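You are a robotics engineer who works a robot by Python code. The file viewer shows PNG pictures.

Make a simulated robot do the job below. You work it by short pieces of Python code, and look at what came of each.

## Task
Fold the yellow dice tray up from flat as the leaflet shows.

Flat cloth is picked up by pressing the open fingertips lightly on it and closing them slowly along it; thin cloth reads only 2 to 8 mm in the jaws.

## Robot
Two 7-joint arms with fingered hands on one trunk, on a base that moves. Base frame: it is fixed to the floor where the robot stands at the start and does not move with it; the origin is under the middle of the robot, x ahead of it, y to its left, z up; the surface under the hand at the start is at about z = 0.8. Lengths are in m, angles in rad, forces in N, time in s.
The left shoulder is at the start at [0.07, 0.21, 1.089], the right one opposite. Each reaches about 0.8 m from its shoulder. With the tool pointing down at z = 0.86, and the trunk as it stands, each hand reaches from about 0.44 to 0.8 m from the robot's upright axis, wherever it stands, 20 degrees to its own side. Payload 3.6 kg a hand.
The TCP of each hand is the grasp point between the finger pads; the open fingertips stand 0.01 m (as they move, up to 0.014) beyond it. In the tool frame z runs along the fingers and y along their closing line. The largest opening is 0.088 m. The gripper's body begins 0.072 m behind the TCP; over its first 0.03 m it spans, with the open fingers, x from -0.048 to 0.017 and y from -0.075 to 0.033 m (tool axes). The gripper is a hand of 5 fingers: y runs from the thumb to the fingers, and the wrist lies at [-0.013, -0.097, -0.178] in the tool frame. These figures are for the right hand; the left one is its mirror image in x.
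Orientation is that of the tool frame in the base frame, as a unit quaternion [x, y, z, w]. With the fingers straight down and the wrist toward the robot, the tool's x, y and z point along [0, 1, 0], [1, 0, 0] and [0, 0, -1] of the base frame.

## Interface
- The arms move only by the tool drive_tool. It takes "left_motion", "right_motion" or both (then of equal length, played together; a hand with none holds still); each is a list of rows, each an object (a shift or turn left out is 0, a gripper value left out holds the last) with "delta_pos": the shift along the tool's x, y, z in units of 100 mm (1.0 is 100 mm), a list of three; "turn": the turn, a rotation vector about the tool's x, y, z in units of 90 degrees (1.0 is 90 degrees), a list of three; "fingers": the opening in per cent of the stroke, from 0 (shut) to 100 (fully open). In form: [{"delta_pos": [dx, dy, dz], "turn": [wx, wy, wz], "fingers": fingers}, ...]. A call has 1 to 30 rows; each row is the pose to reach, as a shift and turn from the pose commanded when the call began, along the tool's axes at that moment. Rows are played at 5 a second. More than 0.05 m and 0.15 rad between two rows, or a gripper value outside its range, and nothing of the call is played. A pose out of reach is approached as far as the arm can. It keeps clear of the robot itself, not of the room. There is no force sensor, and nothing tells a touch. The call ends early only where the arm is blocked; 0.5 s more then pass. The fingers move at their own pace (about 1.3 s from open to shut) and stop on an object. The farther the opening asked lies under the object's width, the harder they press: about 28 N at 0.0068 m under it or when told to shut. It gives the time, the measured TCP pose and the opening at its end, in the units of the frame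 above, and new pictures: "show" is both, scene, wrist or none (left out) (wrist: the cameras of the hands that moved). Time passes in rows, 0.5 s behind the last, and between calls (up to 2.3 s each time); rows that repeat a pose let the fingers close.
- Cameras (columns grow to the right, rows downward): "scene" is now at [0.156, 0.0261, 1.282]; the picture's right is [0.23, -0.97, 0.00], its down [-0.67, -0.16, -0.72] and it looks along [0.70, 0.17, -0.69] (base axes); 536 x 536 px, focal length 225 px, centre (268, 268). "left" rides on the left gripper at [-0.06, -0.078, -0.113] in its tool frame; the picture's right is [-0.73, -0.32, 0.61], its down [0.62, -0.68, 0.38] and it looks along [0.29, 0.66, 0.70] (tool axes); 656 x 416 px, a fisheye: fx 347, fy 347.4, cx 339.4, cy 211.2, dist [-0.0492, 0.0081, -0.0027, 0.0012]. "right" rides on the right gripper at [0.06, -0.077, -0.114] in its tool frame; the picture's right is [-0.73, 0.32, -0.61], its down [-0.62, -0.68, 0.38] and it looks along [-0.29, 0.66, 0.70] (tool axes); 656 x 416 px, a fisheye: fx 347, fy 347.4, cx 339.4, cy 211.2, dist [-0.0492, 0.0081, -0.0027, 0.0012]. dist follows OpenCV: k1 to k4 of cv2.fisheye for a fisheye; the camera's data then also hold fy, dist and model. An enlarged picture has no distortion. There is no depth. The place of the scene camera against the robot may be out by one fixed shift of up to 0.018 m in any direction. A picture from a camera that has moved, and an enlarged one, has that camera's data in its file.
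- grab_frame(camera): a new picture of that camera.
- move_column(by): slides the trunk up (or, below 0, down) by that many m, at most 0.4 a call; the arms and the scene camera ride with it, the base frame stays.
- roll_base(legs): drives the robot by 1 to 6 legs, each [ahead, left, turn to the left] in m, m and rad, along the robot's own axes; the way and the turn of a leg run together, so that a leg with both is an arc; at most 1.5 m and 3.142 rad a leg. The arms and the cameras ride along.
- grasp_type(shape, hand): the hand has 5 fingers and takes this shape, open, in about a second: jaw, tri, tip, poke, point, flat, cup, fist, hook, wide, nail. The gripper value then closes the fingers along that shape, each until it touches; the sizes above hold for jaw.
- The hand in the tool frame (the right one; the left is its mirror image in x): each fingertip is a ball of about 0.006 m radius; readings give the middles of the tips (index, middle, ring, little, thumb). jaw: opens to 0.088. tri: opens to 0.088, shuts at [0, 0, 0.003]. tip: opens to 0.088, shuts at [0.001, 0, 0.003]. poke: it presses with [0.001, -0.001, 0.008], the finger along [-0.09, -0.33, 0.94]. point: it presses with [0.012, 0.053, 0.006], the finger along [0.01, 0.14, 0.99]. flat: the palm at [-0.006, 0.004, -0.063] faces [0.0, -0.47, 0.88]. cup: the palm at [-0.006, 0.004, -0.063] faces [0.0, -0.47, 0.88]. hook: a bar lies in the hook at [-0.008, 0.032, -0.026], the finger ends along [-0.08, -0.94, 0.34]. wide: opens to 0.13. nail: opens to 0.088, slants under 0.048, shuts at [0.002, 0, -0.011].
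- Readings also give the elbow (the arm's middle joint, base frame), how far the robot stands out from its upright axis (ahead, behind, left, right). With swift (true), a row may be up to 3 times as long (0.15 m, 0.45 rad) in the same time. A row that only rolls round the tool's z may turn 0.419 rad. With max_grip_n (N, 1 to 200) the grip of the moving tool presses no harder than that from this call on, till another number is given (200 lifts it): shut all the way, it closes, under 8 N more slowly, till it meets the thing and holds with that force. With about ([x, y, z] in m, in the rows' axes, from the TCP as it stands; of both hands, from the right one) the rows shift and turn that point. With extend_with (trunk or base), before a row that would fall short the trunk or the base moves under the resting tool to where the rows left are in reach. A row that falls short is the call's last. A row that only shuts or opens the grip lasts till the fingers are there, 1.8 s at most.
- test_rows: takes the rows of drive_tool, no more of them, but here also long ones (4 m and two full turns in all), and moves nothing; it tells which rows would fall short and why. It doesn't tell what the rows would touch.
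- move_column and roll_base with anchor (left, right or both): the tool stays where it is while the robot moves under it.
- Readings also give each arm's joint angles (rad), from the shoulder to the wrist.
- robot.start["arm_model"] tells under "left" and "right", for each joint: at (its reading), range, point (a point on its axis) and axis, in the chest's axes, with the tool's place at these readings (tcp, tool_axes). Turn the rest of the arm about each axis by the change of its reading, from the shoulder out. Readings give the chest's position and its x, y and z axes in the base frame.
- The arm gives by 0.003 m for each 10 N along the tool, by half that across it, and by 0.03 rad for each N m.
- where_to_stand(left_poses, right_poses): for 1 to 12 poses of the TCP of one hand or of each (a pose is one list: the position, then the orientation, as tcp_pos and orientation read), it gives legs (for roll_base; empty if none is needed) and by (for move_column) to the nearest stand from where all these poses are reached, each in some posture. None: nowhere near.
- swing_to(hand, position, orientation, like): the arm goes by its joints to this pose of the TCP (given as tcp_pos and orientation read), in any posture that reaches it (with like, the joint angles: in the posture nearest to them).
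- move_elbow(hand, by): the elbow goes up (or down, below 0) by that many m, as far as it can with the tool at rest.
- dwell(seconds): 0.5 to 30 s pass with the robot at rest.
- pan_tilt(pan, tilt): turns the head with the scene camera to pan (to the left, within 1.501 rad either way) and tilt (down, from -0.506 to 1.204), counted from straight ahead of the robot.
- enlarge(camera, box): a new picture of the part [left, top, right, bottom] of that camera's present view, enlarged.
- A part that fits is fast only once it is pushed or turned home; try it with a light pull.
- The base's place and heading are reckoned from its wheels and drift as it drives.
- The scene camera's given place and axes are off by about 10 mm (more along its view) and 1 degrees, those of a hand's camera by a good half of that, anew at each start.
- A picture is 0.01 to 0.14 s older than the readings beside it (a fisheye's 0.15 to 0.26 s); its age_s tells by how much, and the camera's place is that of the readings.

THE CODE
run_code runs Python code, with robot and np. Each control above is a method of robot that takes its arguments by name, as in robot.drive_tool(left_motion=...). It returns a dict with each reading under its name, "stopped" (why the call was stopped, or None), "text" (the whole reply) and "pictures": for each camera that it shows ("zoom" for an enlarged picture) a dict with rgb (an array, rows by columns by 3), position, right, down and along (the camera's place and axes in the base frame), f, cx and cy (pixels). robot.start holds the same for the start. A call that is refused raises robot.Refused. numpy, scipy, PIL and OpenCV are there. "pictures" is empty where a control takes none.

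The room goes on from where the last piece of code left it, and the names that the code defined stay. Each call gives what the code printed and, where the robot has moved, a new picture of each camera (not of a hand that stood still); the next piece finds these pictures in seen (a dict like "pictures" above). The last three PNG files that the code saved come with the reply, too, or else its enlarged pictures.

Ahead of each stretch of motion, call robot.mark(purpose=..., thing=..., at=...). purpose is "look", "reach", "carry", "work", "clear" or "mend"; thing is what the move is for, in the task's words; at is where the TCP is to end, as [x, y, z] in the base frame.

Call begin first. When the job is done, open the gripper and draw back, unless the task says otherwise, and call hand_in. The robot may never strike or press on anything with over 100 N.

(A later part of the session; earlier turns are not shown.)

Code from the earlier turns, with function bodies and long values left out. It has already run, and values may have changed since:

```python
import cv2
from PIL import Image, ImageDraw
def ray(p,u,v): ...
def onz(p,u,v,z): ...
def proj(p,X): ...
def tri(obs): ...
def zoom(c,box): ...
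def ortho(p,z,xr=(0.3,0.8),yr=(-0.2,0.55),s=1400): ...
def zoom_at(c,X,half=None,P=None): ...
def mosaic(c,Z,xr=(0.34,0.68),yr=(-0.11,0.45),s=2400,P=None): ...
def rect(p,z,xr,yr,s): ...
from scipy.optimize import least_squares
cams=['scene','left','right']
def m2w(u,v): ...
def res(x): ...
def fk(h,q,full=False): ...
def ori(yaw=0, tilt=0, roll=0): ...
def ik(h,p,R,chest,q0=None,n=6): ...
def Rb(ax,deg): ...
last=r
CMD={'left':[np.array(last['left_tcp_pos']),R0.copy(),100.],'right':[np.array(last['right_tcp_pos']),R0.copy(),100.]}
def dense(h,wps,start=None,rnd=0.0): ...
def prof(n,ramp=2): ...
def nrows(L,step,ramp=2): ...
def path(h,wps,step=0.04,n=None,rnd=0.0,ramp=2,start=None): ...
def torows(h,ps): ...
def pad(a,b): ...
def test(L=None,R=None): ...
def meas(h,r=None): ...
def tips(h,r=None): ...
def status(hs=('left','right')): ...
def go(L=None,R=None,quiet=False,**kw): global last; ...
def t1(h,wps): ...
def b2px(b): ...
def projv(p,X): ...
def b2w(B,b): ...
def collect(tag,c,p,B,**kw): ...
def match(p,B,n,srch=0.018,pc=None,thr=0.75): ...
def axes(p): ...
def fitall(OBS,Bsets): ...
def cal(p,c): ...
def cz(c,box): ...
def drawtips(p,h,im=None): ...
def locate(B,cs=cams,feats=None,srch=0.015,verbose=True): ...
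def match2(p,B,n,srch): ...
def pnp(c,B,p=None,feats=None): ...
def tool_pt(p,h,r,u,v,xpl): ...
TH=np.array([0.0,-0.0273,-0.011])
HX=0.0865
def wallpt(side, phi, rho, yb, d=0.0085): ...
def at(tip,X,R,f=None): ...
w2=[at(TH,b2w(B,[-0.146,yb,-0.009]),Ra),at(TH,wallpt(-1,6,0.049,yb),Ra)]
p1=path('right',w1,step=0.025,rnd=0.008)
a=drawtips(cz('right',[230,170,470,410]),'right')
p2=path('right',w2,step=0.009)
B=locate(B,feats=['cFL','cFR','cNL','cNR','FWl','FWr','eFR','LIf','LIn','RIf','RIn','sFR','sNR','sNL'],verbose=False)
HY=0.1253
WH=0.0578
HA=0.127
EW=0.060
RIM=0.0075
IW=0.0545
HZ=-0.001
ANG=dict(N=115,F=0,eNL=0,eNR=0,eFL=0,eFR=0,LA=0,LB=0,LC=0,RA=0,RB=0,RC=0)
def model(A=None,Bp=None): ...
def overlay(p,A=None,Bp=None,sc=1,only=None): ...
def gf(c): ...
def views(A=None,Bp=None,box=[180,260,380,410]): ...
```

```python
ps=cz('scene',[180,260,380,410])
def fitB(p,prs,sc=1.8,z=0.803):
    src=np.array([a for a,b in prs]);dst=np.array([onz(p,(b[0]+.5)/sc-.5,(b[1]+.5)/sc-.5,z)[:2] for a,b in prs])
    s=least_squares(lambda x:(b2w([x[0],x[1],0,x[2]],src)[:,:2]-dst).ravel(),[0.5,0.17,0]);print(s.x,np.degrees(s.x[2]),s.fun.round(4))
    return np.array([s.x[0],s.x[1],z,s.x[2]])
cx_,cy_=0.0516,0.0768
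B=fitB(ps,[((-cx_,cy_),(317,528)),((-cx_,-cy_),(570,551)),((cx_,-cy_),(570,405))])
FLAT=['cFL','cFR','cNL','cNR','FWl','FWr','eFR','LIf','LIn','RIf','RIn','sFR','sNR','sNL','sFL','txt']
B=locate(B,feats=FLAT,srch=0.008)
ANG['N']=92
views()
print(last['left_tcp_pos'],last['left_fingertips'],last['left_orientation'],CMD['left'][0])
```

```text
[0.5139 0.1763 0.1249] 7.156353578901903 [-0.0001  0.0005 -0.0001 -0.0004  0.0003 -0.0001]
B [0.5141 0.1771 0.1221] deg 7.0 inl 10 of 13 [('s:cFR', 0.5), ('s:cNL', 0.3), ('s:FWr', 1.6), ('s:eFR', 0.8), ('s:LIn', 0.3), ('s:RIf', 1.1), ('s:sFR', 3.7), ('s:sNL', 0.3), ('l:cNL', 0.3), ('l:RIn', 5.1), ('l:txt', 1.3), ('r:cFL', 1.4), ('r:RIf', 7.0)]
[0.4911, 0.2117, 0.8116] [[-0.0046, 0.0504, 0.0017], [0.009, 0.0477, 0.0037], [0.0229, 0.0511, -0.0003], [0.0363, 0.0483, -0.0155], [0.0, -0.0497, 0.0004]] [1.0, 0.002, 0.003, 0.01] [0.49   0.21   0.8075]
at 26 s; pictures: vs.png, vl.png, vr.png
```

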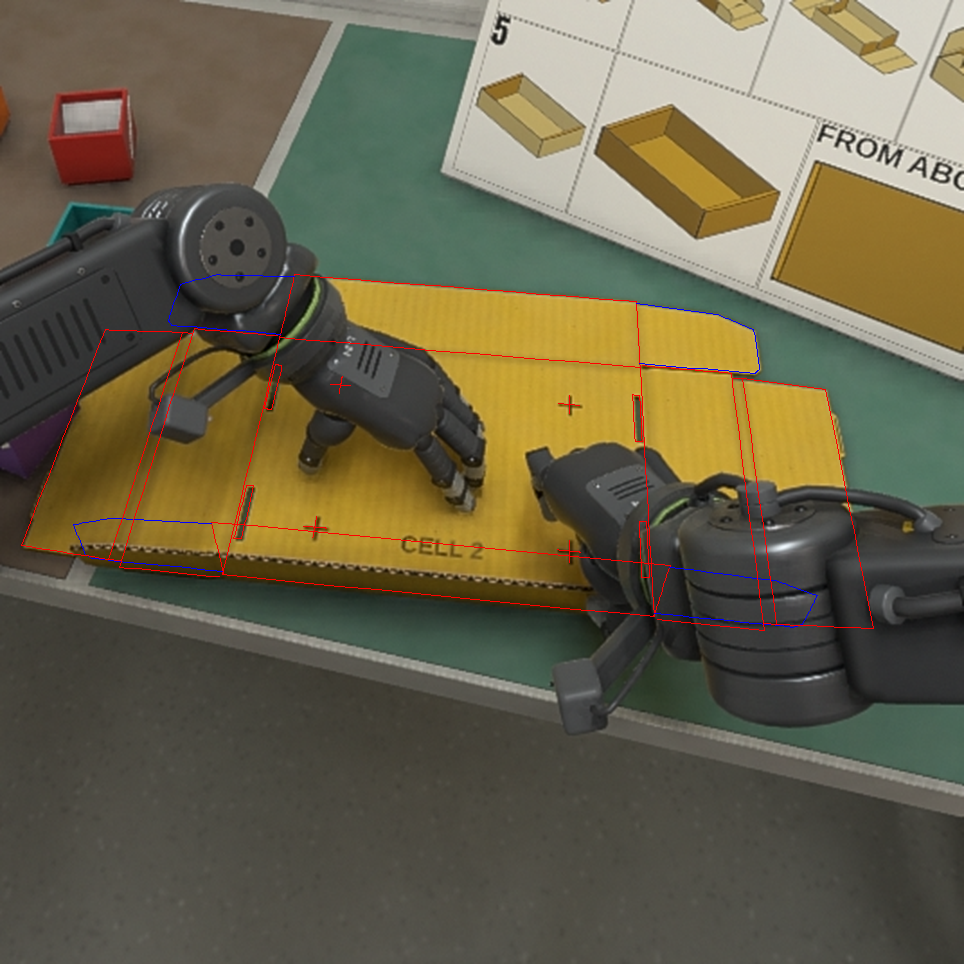

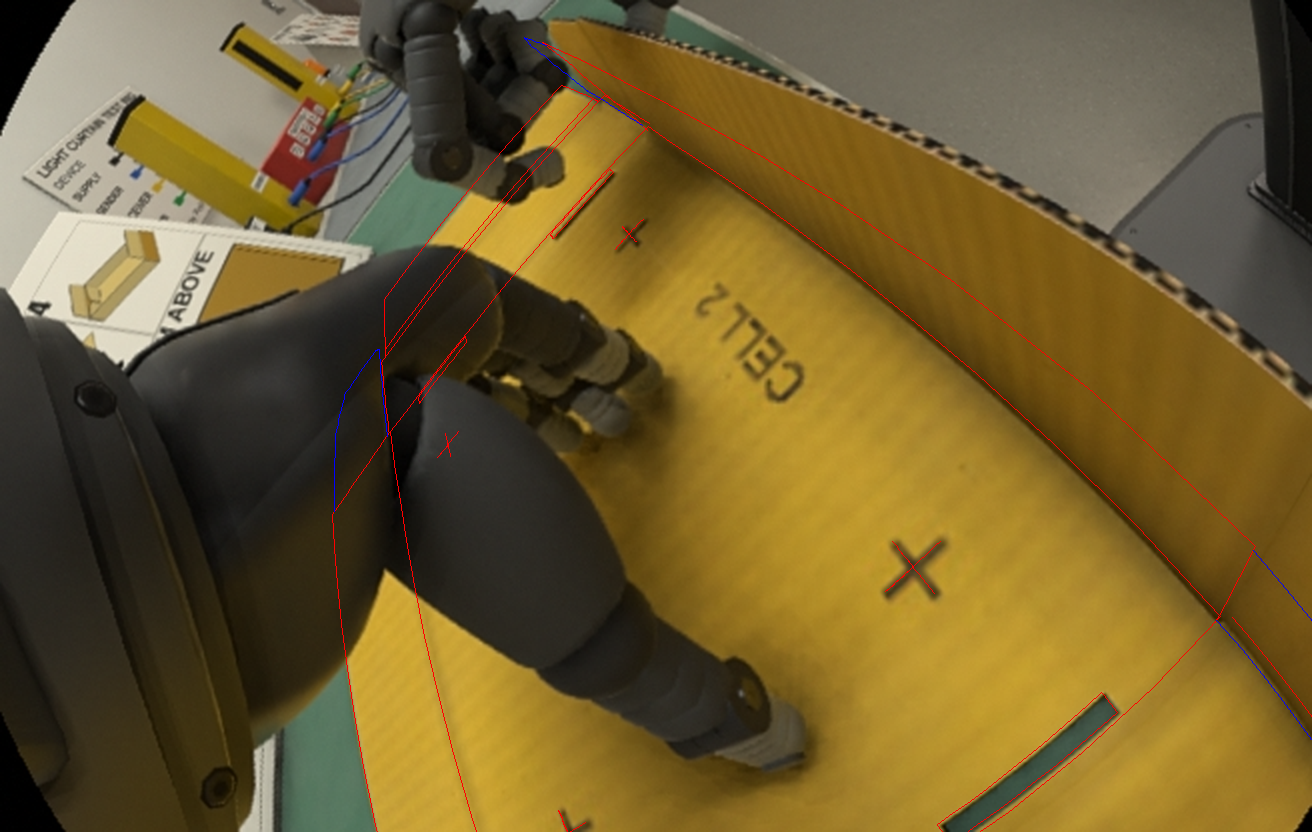

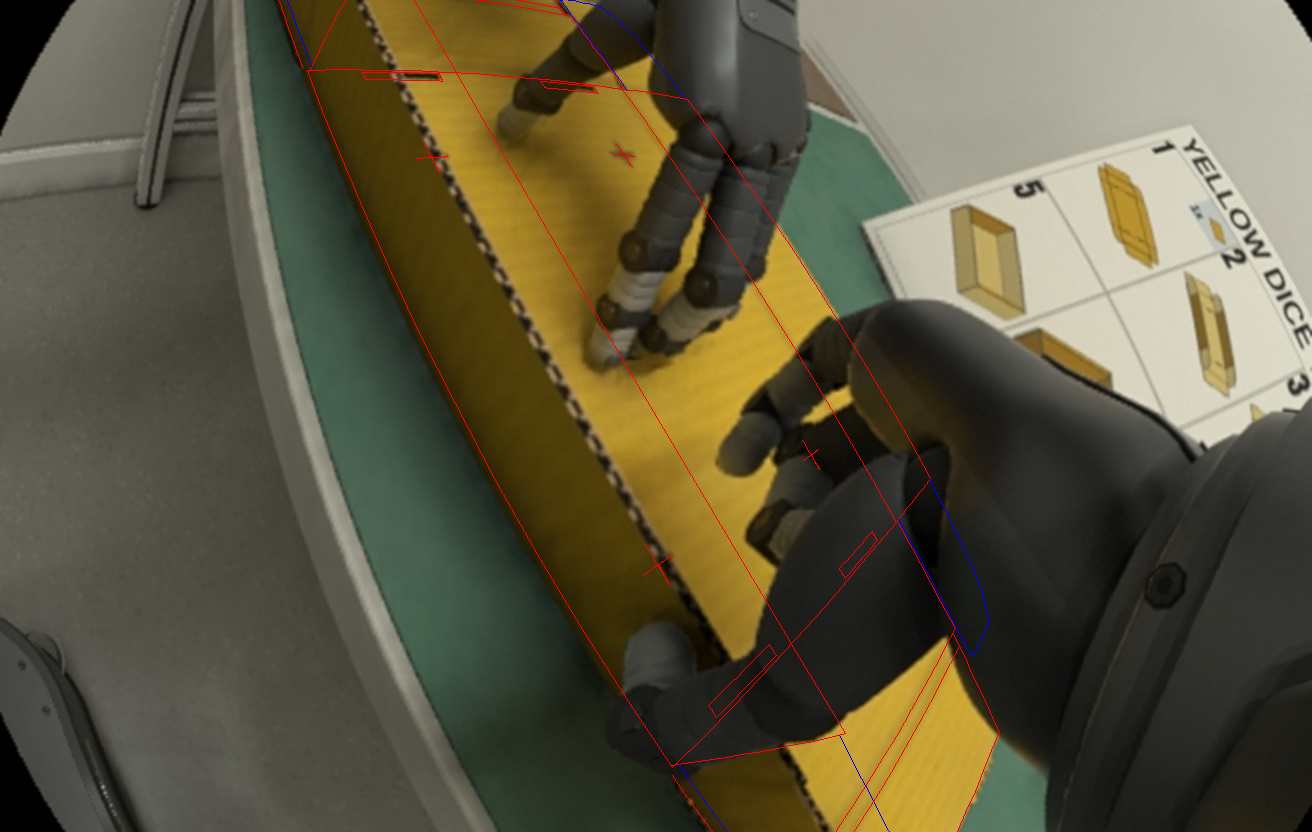

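```python
def w2b(X,Bp=None):
    Bp=B if Bp is None else Bp;c,s=np.cos(Bp[3]),np.sin(Bp[3]);d=np.array(X,float)-Bp[:3]
    return np.stack([c*d[...,0]+s*d[...,1],-s*d[...,0]+c*d[...,1],d[...,2]],-1)
def wall_angle(p,side,uvs,sc=1):
    out=[]
    for u,v in uvs:
        o,d=ray(p,(u+.5)/sc-.5,(v+.5)/sc-.5);ob=w2b(o);db=w2b(o+d)-ob
        o2=np.array([ob[0]-side*HX,ob[2]+0.0015]);d2=db[[0,2]]
        rt=np.roots([d2@d2,2*o2@d2,o2@o2-WH**2])
        if np.iscomplex(rt).any(): out.append(None);continue
        q=o2+d2*rt.min();out.append(round(float(np.degrees(np.arctan2(q[1],side*q[0]))),1))
    return out
print(wall_angle(ps,-1,[(300,561),(500,578)],1.8),wall_angle(gf('left'),-1,[(890,123),(1230,333)],2),wall_angle(gf('right'),-1,[(500,275),(660,557)],2))
print(w2b(tips('right')[[0,4]]),w2b(tips('left')))
```

```text
[76.6, 77.8] [76.7, 77.6] [76.1, 76.0]
[[-0.0523 -0.0617  0.0474]
 [-0.1036 -0.0879  0.0435]] [[-0.0291 -0.0124  0.0079]
 [-0.0153 -0.0114  0.0059]
 [-0.0019 -0.0163  0.0101]
 [ 0.0117 -0.0148  0.0253]
 [-0.0128  0.0865  0.0072]]
at 26 s; pictures: none, as the robot has not moved
```

```python
robot.mark(purpose='work',thing='near long wall, folded past upright while the floor is held firmly',at=[0.475,0.095,0.835])
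Lp=path('left',[([0.490,0.21,0.8015],)],n=3,ramp=1)
yb=-0.086
w=[at(TH,wallpt(-1,ph,0.048,yb,d=0.0065),ori(35,5)) for ph in range(90,122,5)]
Rp=[list(CMD['right'])]*3+path('right',w,step=0.007)
t=test(*pad(Lp,Rp))
if 'short' not in t['text']:
    go(Lp,Rp)
    B=locate(B,feats=FLAT,srch=0.012)
    ANG['N']=115;views()
```

```text
every row is in reach
left fingertips at the last pose, as now bent (base frame): [[0.485, 0.161, 0.798], [0.499, 0.163, 0.796], [0.513, 0.16, 0.8], [0.527, 0.163, 0.816], [0.49, 0.261, 0.799]]
right fingertips at the last pose, as now bent (base frame): [[0.504, 0.116, 0.851], [0.48, 0.091, 0.876], [0.485, 0.078, 0.883], [0.489, 0.069, 0.889], [0.456, 0.084, 0.847]]
left pos [0.4913 0.2135 0.8118] err mm [ 1.3  3.5 10.3] rot deg [-1.4 -0.6  0.2] w 0.0793 q [0.665, 0.63, -0.93, 1.361, 1.515, -1.126, -1.213]
   tips tool [-0.0046, 0.0504, 0.0017] [0.0088, 0.0532, 0.0033] [0.0002, -0.0485, 0.001] world idx [0.4869 0.1631 0.8113] th [0.4913 0.262  0.8096]
right pos [0.4794 0.1013 0.839 ] err mm [-0.6  1.7  0.8] rot deg [-0.3  0.2 -0.3] w 0.0439 q [1.311, 0.365, -2.021, 1.73, 0.37, -0.785, 1.422]
   tips tool [-0.0002, 0.0283, -0.0111] [-0.0068, -0.0029, -0.0396] [0.0011, -0.0276, -0.0124] world idx [0.5019 0.1167 0.8524] th [0.4553 0.086  0.8491]
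B [0.5148 0.1763 0.1257] deg 7.2 inl 4 of 6 [('s:FWr', 2.2), ('s:eFR', 0.4), ('s:LIn', 0.3), ('s:RIf', 0.6), ('s:RIn', 3.1), ('r:RIf', 1.2)]
at 30 s; pictures: scene, right, vs.png, vl.png, vr.png
```

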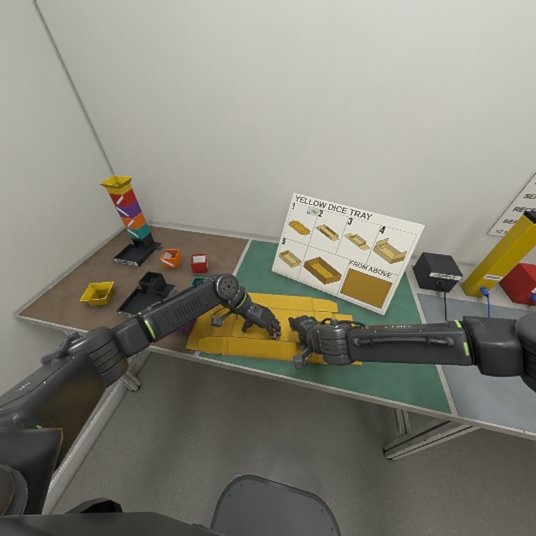

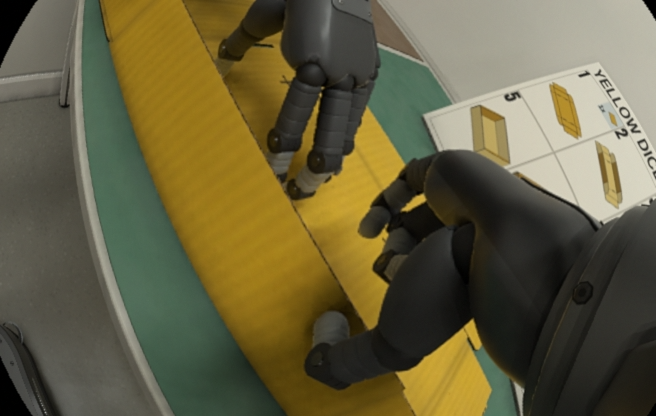

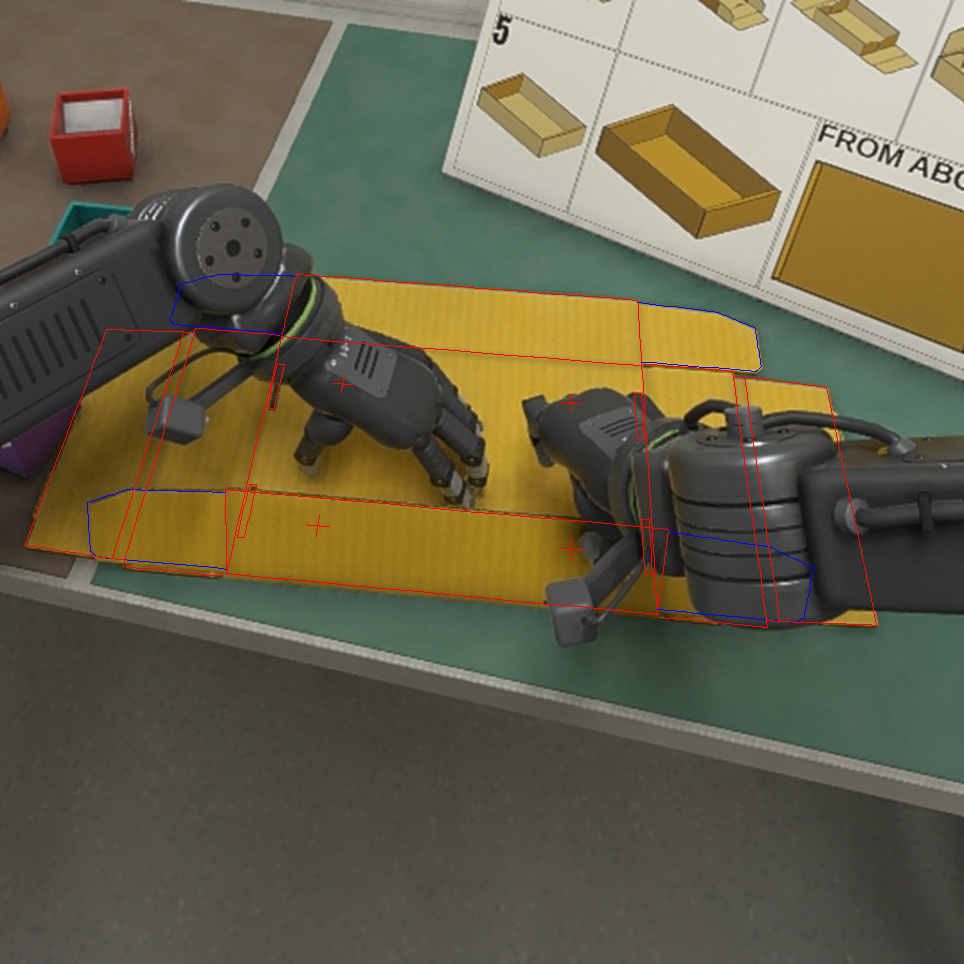

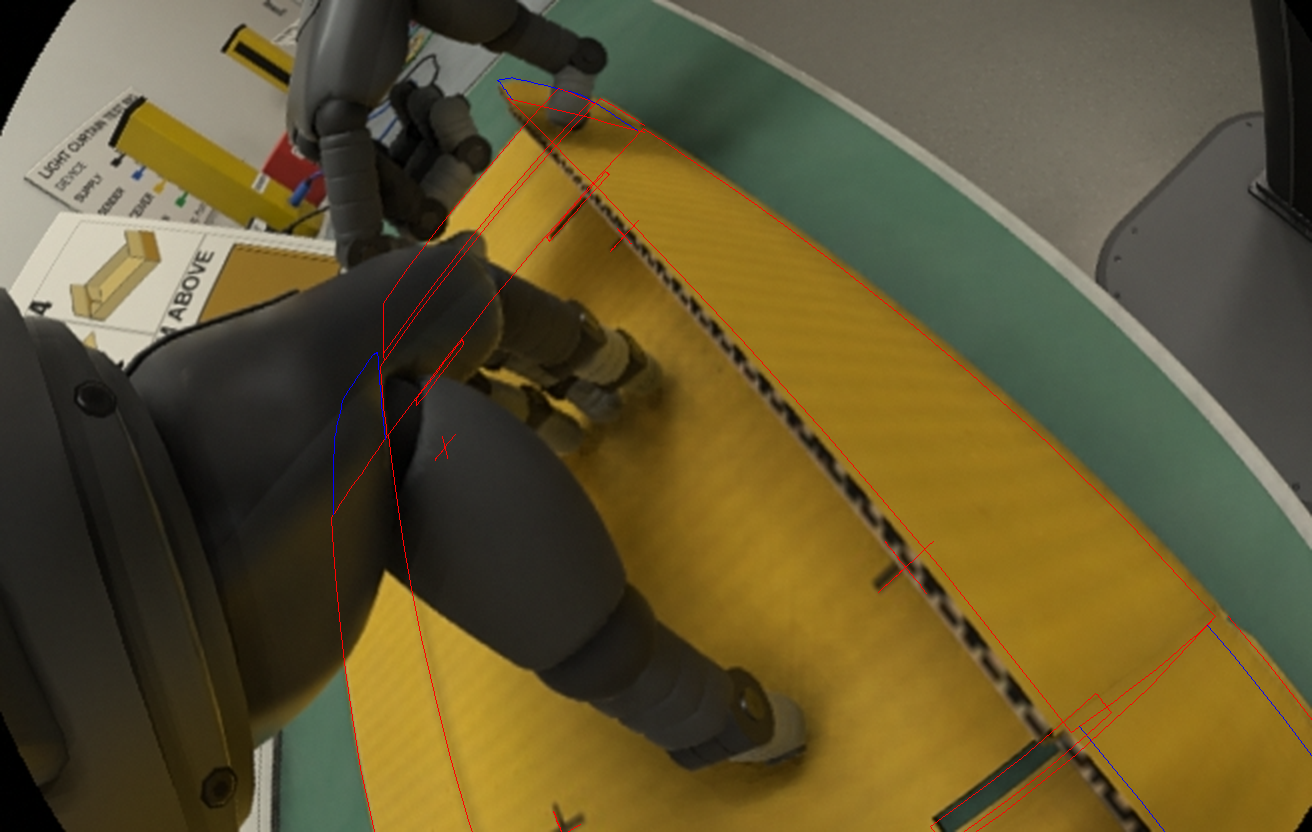

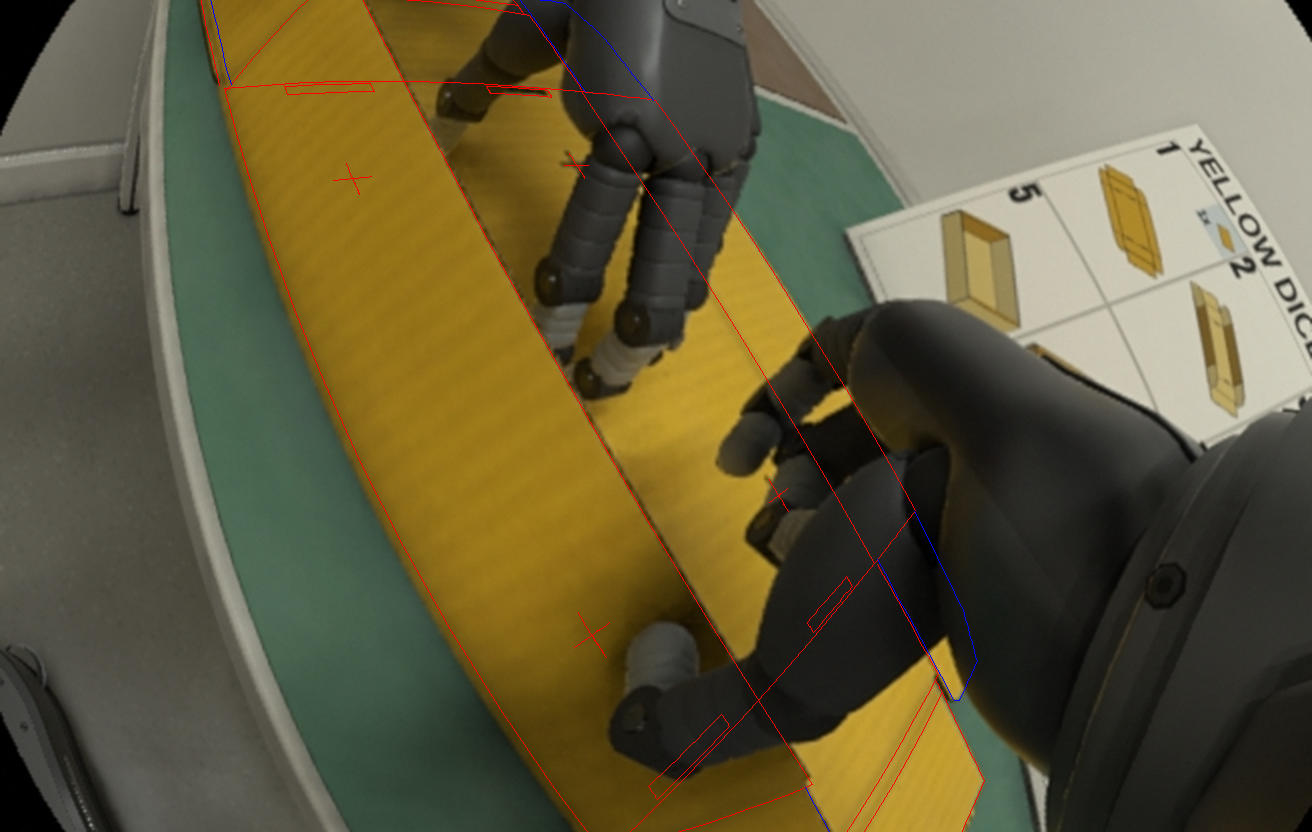

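```python
robot.mark(purpose='work',thing='near long wall, let spring back to its set',at=[0.445,0.1,0.838])
w=[at(TH,wallpt(-1,ph,0.048,yb,d=0.0065),ori(35,5)) for ph in (105,92,80)]
go(None,path('right',w,step=0.01))
def edge_angle(c,side,rng=(40,135),ybs=(-0.04,0.11),p=None):
    # look for the dark fluted top edge
    p=p or gf(c);g=cv2.GaussianBlur(p['rgb'].astype('f4'),(0,0),0.6);out=[]
    for a in np.arange(rng[0],rng[1],0.5):
        f=np.radians(a);Y=np.linspace(*ybs,80)
        X=b2w(B,np.stack([np.full(80,side*(HX+WH*np.cos(f))),Y,np.full(80,-0.0015+WH*np.sin(f))],1))
        u,v=projv(p,X);s=cv2.remap(g,u[None].astype('f4'),v[None].astype('f4'),cv2.INTER_LINEAR)[0]
        out.append((np.median(s[:,2]/(s[:,0]+1)) ,np.median(np.abs(np.diff(s[:,0]))),a))
    out=np.array(out);return out[out[:,1].argmax(),2]
print([edge_angle(c,-1) for c in cams])
ANG['N']=edge_angle('left',-1);views()
```

```text
right pos [0.4494 0.0952 0.8388] err mm [ 1.2  0.7 -0.8] rot deg [-0.2  0.  -0.2] w 0.0442 q [1.29, 0.403, -2.028, 1.847, 0.298, -0.869, 1.473]
   tips tool [-0.0002, 0.0283, -0.0111] [-0.0068, -0.0029, -0.0396] [0.0008, -0.029, -0.0114] world idx [0.4719 0.1106 0.8523] th [0.4244 0.0789 0.8477]
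[np.float64(93.5), np.float64(80.0), np.float64(79.0)]
at 35 s; pictures: scene, right, vs.png, vl.png, vr.png
```

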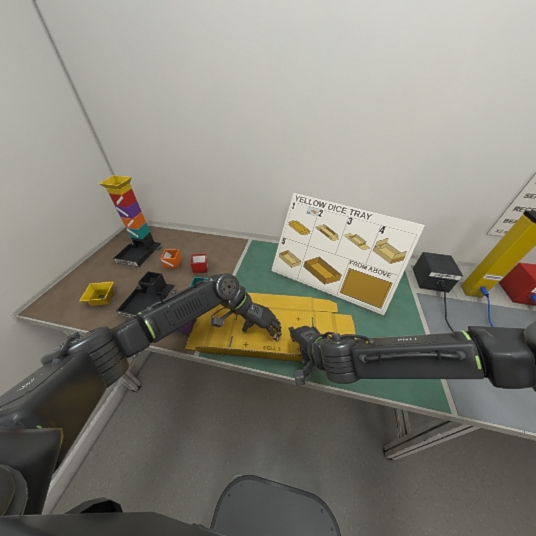

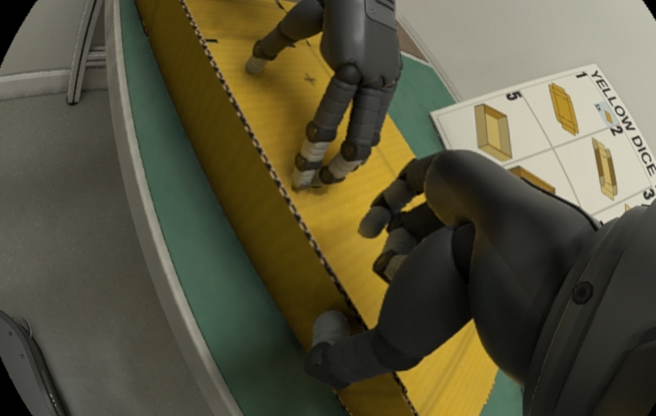

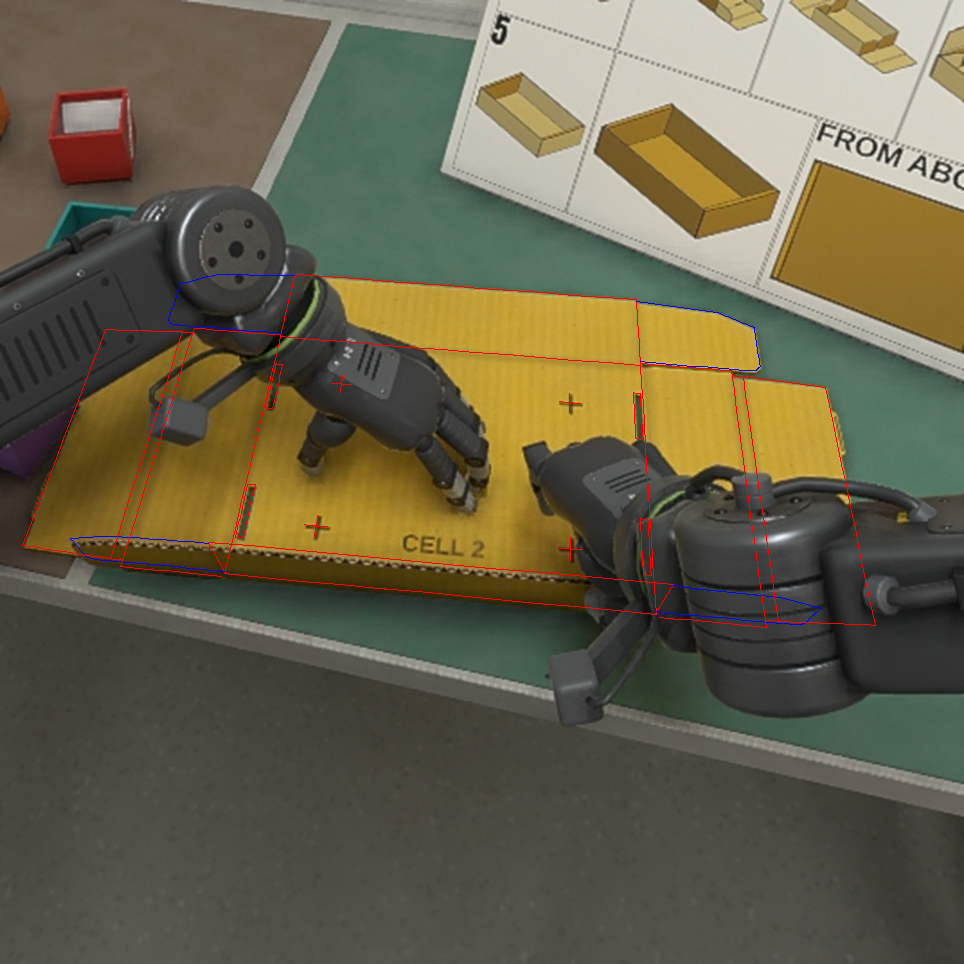

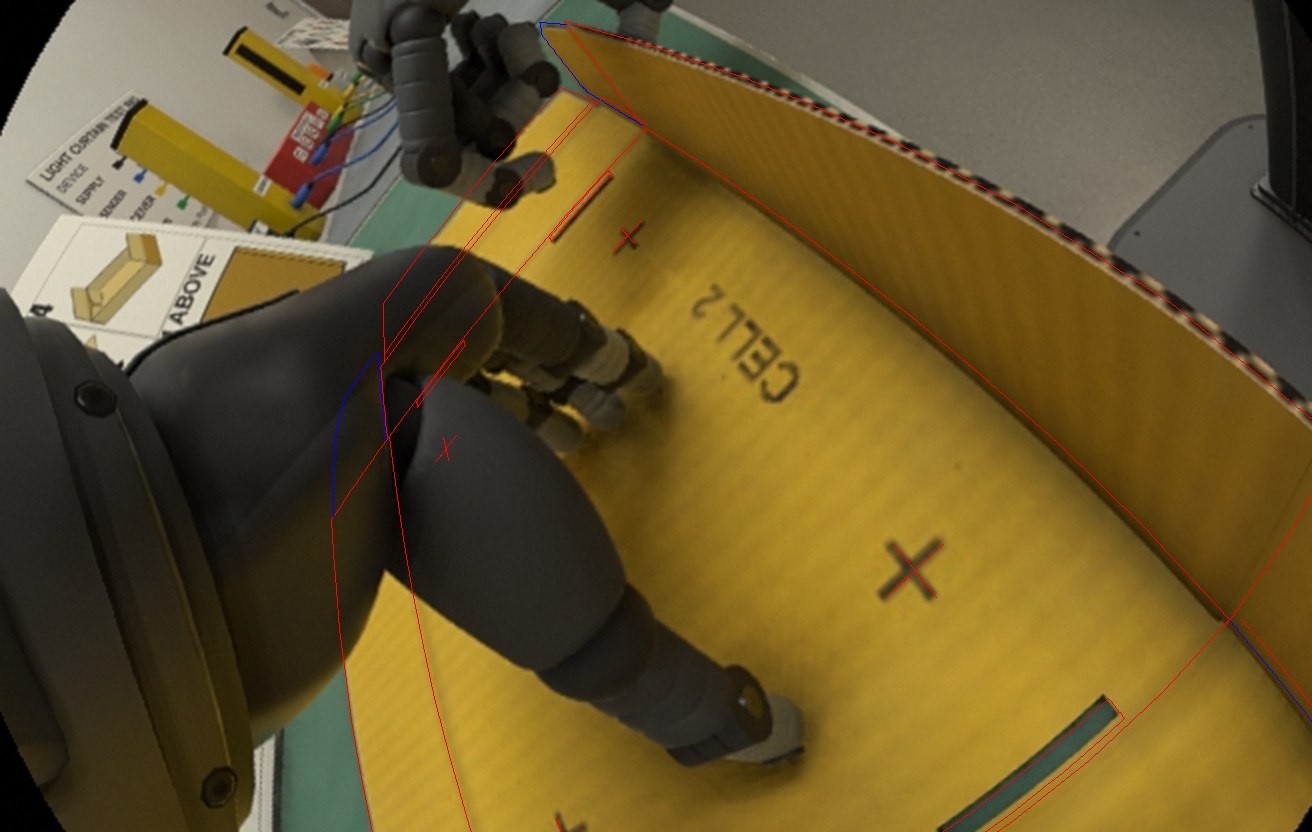

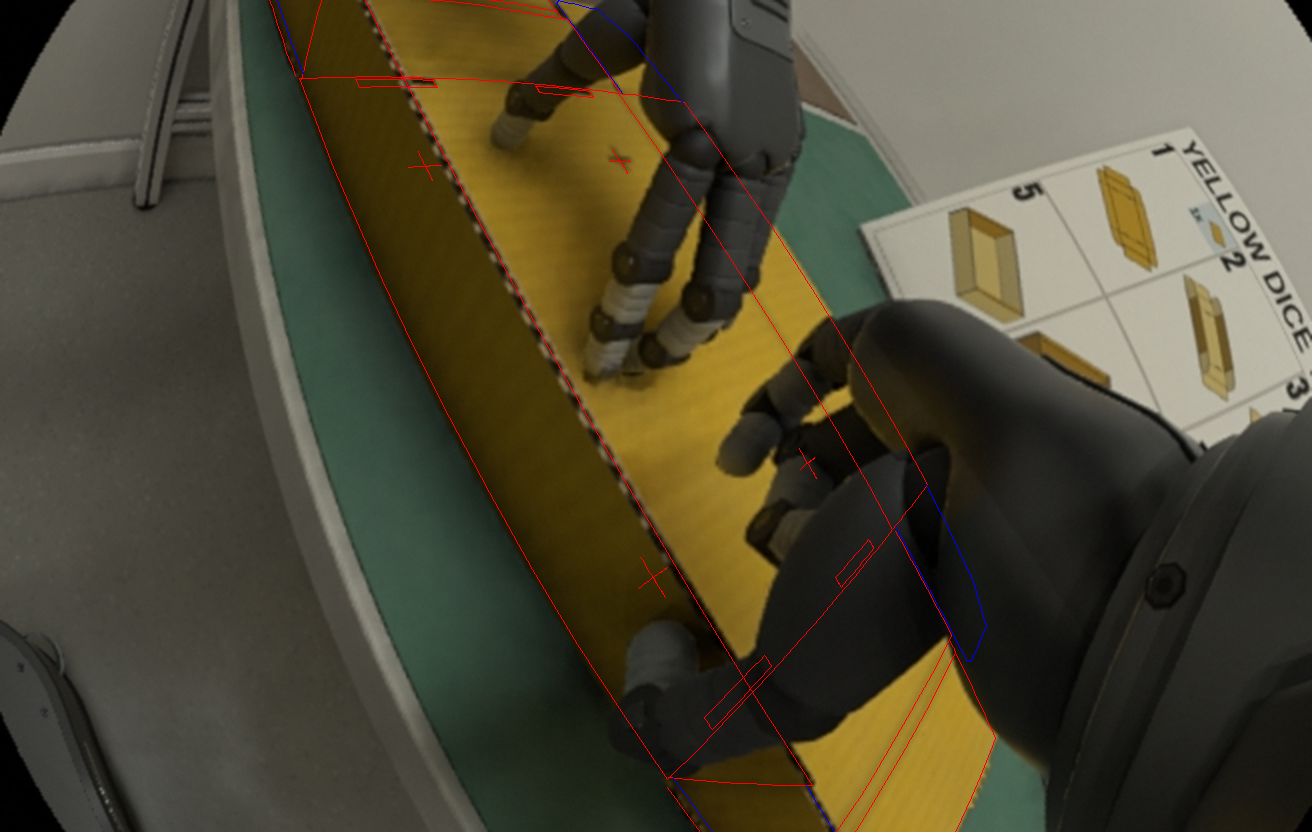

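```python
w=[at(TH,wallpt(-1,ph,0.048,yb,d=0.0065),ori(35,5)) for ph in (68,55)]
go(None,path('right',w,step=0.01))
print([edge_angle(c,-1,rng=(30,100)) for c in cams])
z1=zoom('right',[260,250,420,410])
```

```text
right pos [0.4311 0.0926 0.8273] err mm [ 0.9  0.4 -1.7] rot deg [-0.2  0.1 -0.2] w 0.0432 q [1.244, 0.417, -2.03, 1.88, 0.234, -0.906, 1.494]
   tips tool [-0.0002, 0.0283, -0.0111] [-0.0068, -0.0029, -0.0396] [0.0006, -0.028, -0.0106] world idx [0.4536 0.108  0.8407] th [0.4071 0.0767 0.8355]
[np.float64(96.0), np.float64(65.5), np.float64(63.0)]
at 38 s; pictures: scene, right, 166_zoom.png
```

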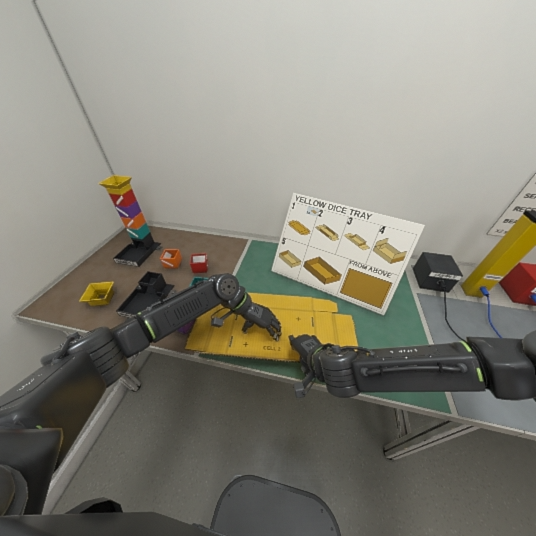

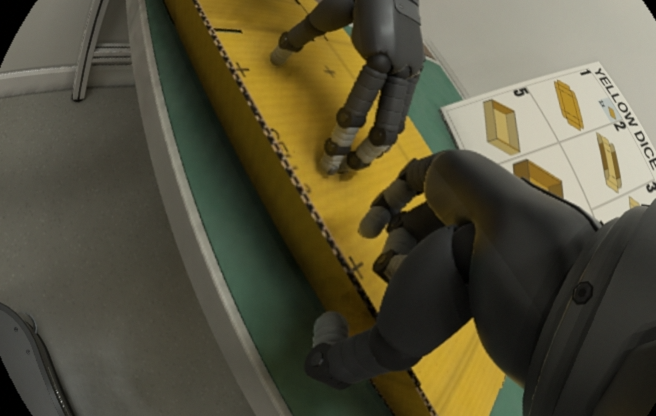

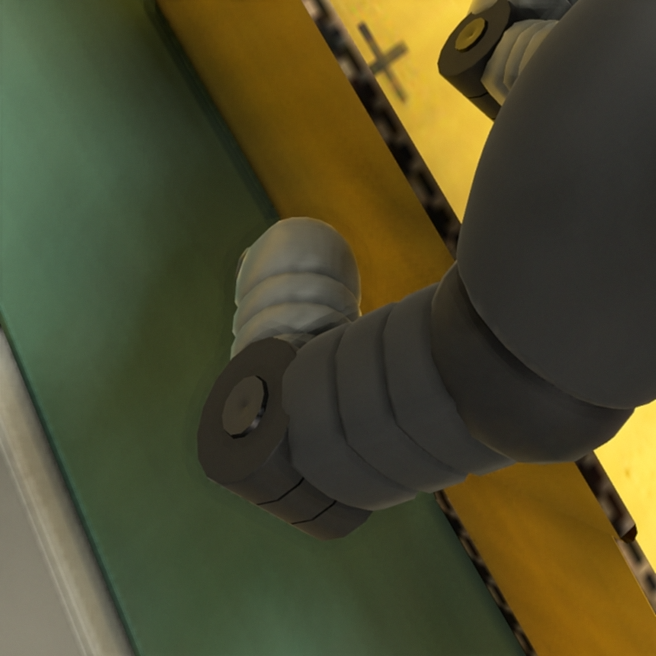

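```python
yawB=np.degrees(B[3])
RL=ori(-90+yawB)
pL=b2w(B,[-0.0135,0.040,0])
Lp=path('left',[([0.491,0.211,0.8135],),([pL[0],pL[1],0.8135],RL),([pL[0],pL[1],0.8015],RL)],n=8,ramp=1,rnd=0.002)
w=[at(TH,wallpt(-1,ph,0.048,yb,d=0.0065),ori(35,5-13*max(0,ph-95)/55)) for ph in list(range(65,150,10))+[150]]
Rp=[list(CMD['right'])]*7+path('right',w,step=0.009)
t=test(*pad(Lp,Rp));print(len(Rp))
if 'short' not in t['text']:
    robot.mark(purpose='work',thing='near long wall, folded well past upright so that it stays up',at=[float(x) for x in Rp[-1][0]])
    go(Lp,Rp)
    B=locate(B,feats=FLAT,srch=0.012)
    print([edge_angle(c,-1,rng=(120,170)) for c in cams])
    ANG['N']=147;views()
```

```text
every row is in reach
left fingertips at the last pose, as now bent (base frame): [[0.497, 0.165, 0.798], [0.511, 0.166, 0.797], [0.525, 0.167, 0.8], [0.539, 0.172, 0.816], [0.49, 0.263, 0.8]]
right fingertips at the last pose, as now bent (base frame): [[0.524, 0.117, 0.823], [0.506, 0.096, 0.855], [0.512, 0.084, 0.863], [0.517, 0.076, 0.869], [0.479, 0.086, 0.831]]
22
left pos [0.4959 0.2162 0.8104] err mm [-0.5  1.9  8.9] rot deg [-1.4 -0.8  0.4] w 0.08 q [0.639, 0.648, -0.911, 1.395, 1.471, -1.056, -1.091]
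   tips tool [-0.0046, 0.0504, 0.0017] [0.0106, 0.051, 0.0037] [0.0002, -0.0485, 0.001] world idx [0.498  0.1656 0.81  ] th [0.4897 0.2643 0.8081]
right pos [0.4961 0.1006 0.8231] err mm [-2.6  1.   6.2] rot deg [ 0.   0.1 -0.4] w 0.0449 q [1.395, 0.218, -2.091, 1.487, 0.881, -0.698, 1.119]
   tips tool [-0.0002, 0.0283, -0.0111] [-0.0068, -0.0029, -0.0396] [0.0018, -0.0297, -0.0108] world idx [0.5206 0.1172 0.8301] th [0.4721 0.0863 0.838 ]
B [0.5184 0.1743 0.1414] deg 8.1 inl 4 of 4 [('s:FWr', 0.5), ('s:LIn', 0.5), ('s:RIn', 1.2), ('r:RIf', 0.5)]
[np.float64(142.5), np.float64(140.5), np.float64(144.0)]
at 47 s; pictures: scene, right, left, vs.png, vl.png, vr.png
```

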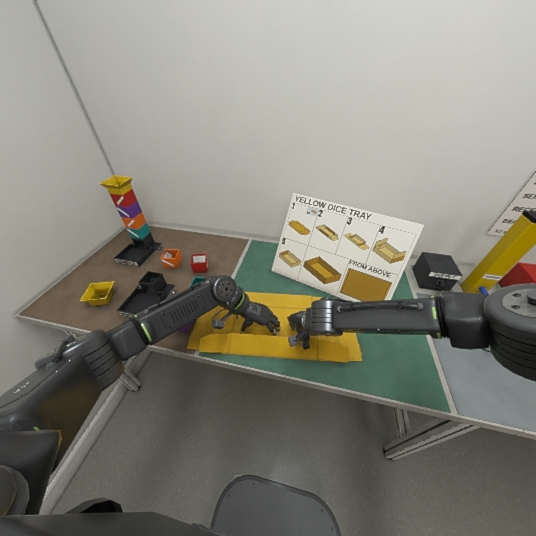

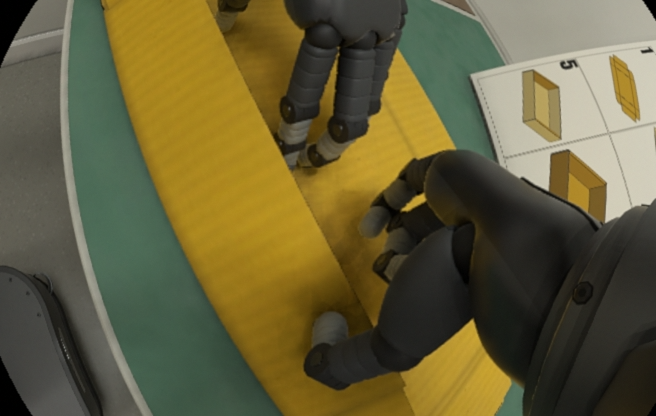

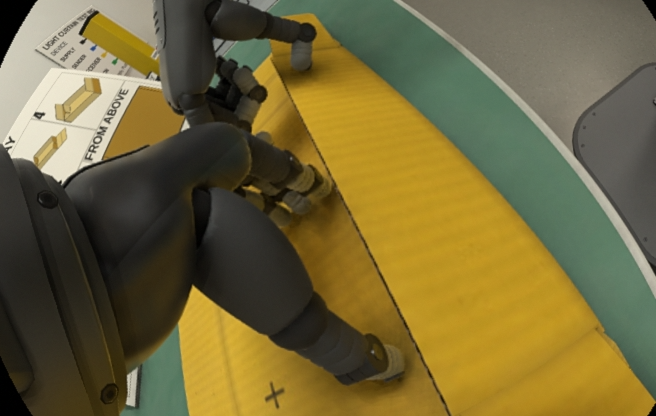

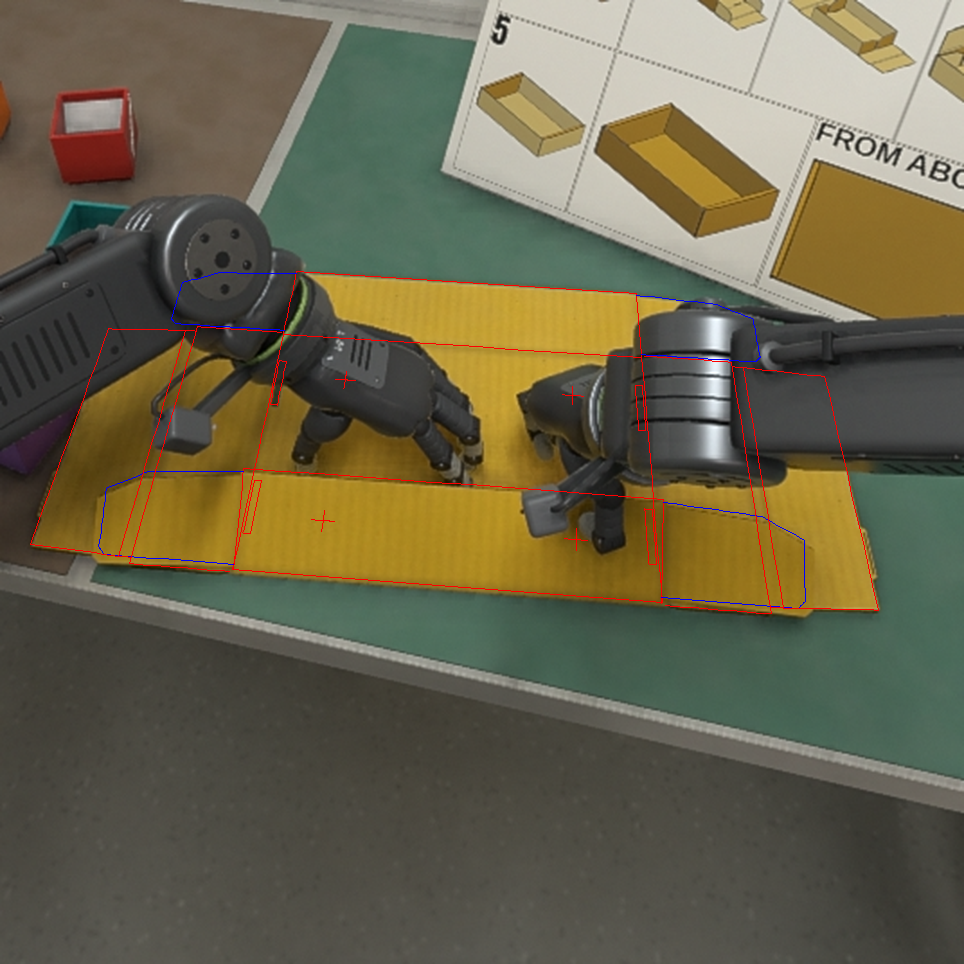

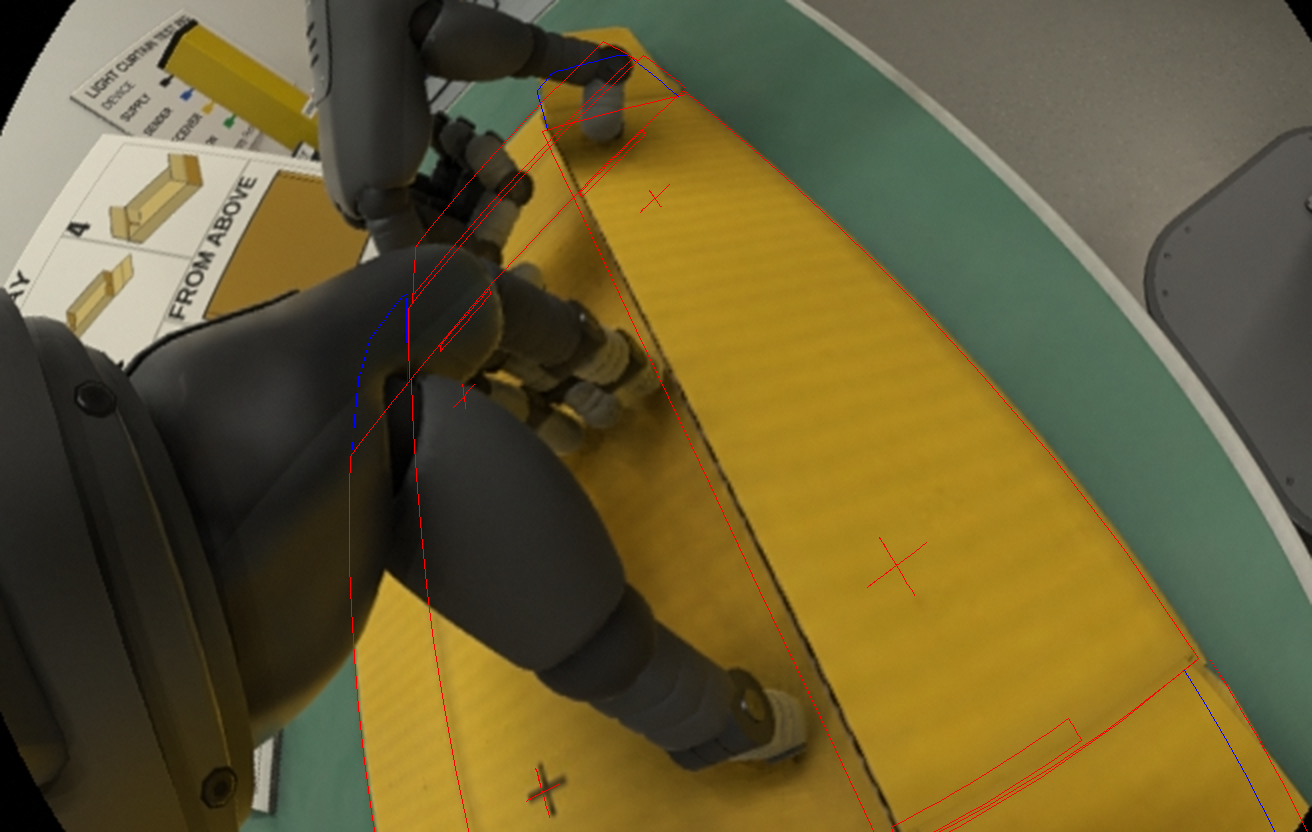

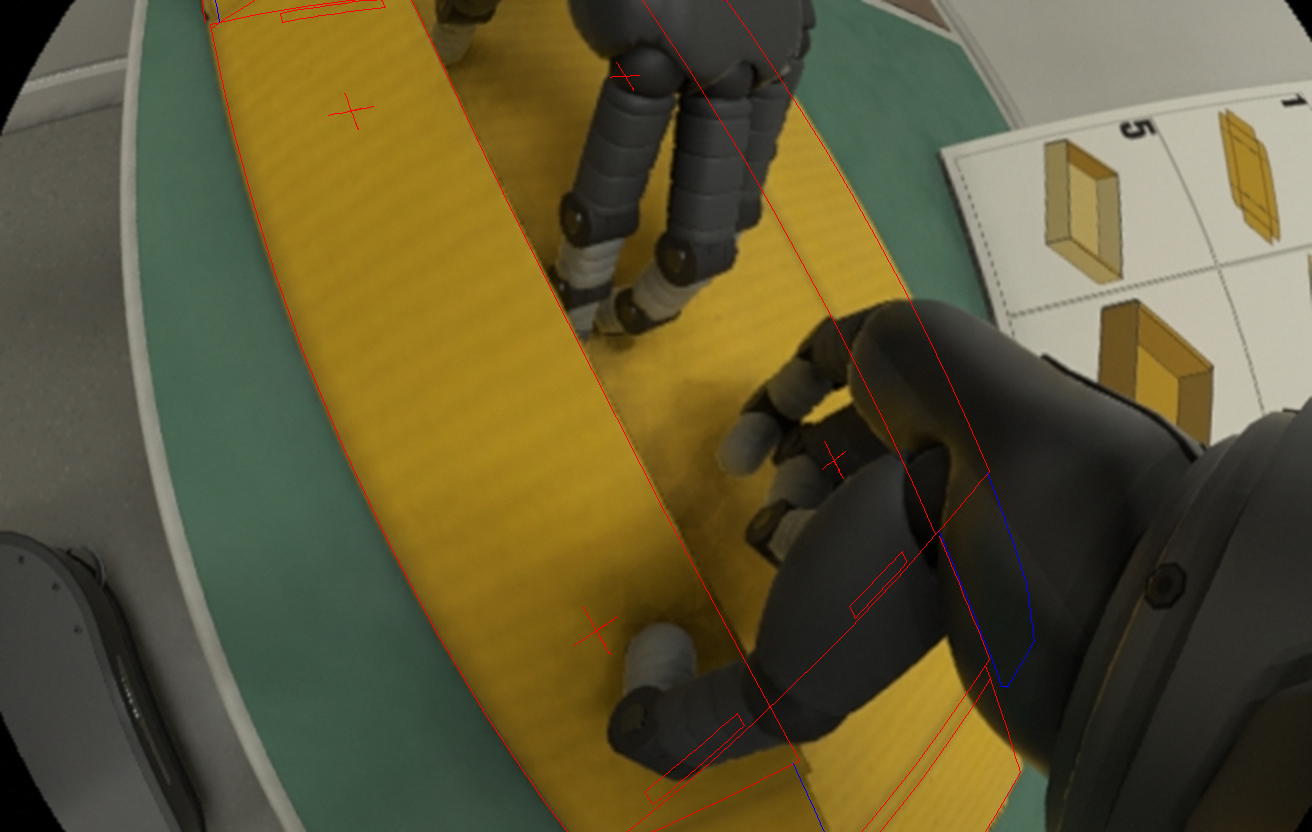

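```python
print(last['right_fingertips'])
robot.mark(purpose='clear',thing='near long wall',at=[0.44,0.095,0.835])
w=[at(TH,wallpt(-1,ph,0.049,yb,d=0.0065),ori(35,5-13*max(0,ph-95)/55)) for ph in (135,120,105,90,75,64)]
go(None,path('right',w,step=0.013))
B=locate(B,feats=FLAT,srch=0.012)
print([edge_angle(c,-1,rng=(50,110)) for c in cams])
ANG['N']=edge_angle('left',-1,rng=(50,110));views()
```

```text
[[-0.0002, 0.0283, -0.0111], [-0.0068, -0.0029, -0.0396], [-0.0206, -0.0057, -0.0455], [-0.0298, -0.0072, -0.0529], [0.0018, -0.0297, -0.0108]]
right pos [0.4432 0.0912 0.8347] err mm [2.3 1.9 0.1] rot deg [ 0.1 -0.2 -0.2] w 0.0442 q [1.239, 0.433, -1.99, 1.864, 0.267, -0.885, 1.442]
   tips tool [-0.0002, 0.0283, -0.0111] [-0.0068, -0.0029, -0.0396] [0.0, -0.029, -0.0109] world idx [0.4656 0.1065 0.8483] th [0.4187 0.0742 0.8429]
B [0.5191 0.1742 0.1472] deg 8.43 inl 10 of 13 [('s:cFR', 0.8), ('s:cNL', 0.6), ('s:FWr', 0.9), ('s:eFR', 0.2), ('s:LIn', 0.8), ('s:RIf', 0.8), ('s:sFR', 0.4), ('l:cNL', 0.7), ('l:RIf', 7.8), ('l:txt', 0.3), ('r:cFL', 1.5), ('r:FWl', 6.2), ('r:eFR', 11.3)]
[np.float64(91.5), np.float64(78.0), np.float64(78.0)]
at 52 s; pictures: scene, right, vs.png, vl.png, vr.png
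```

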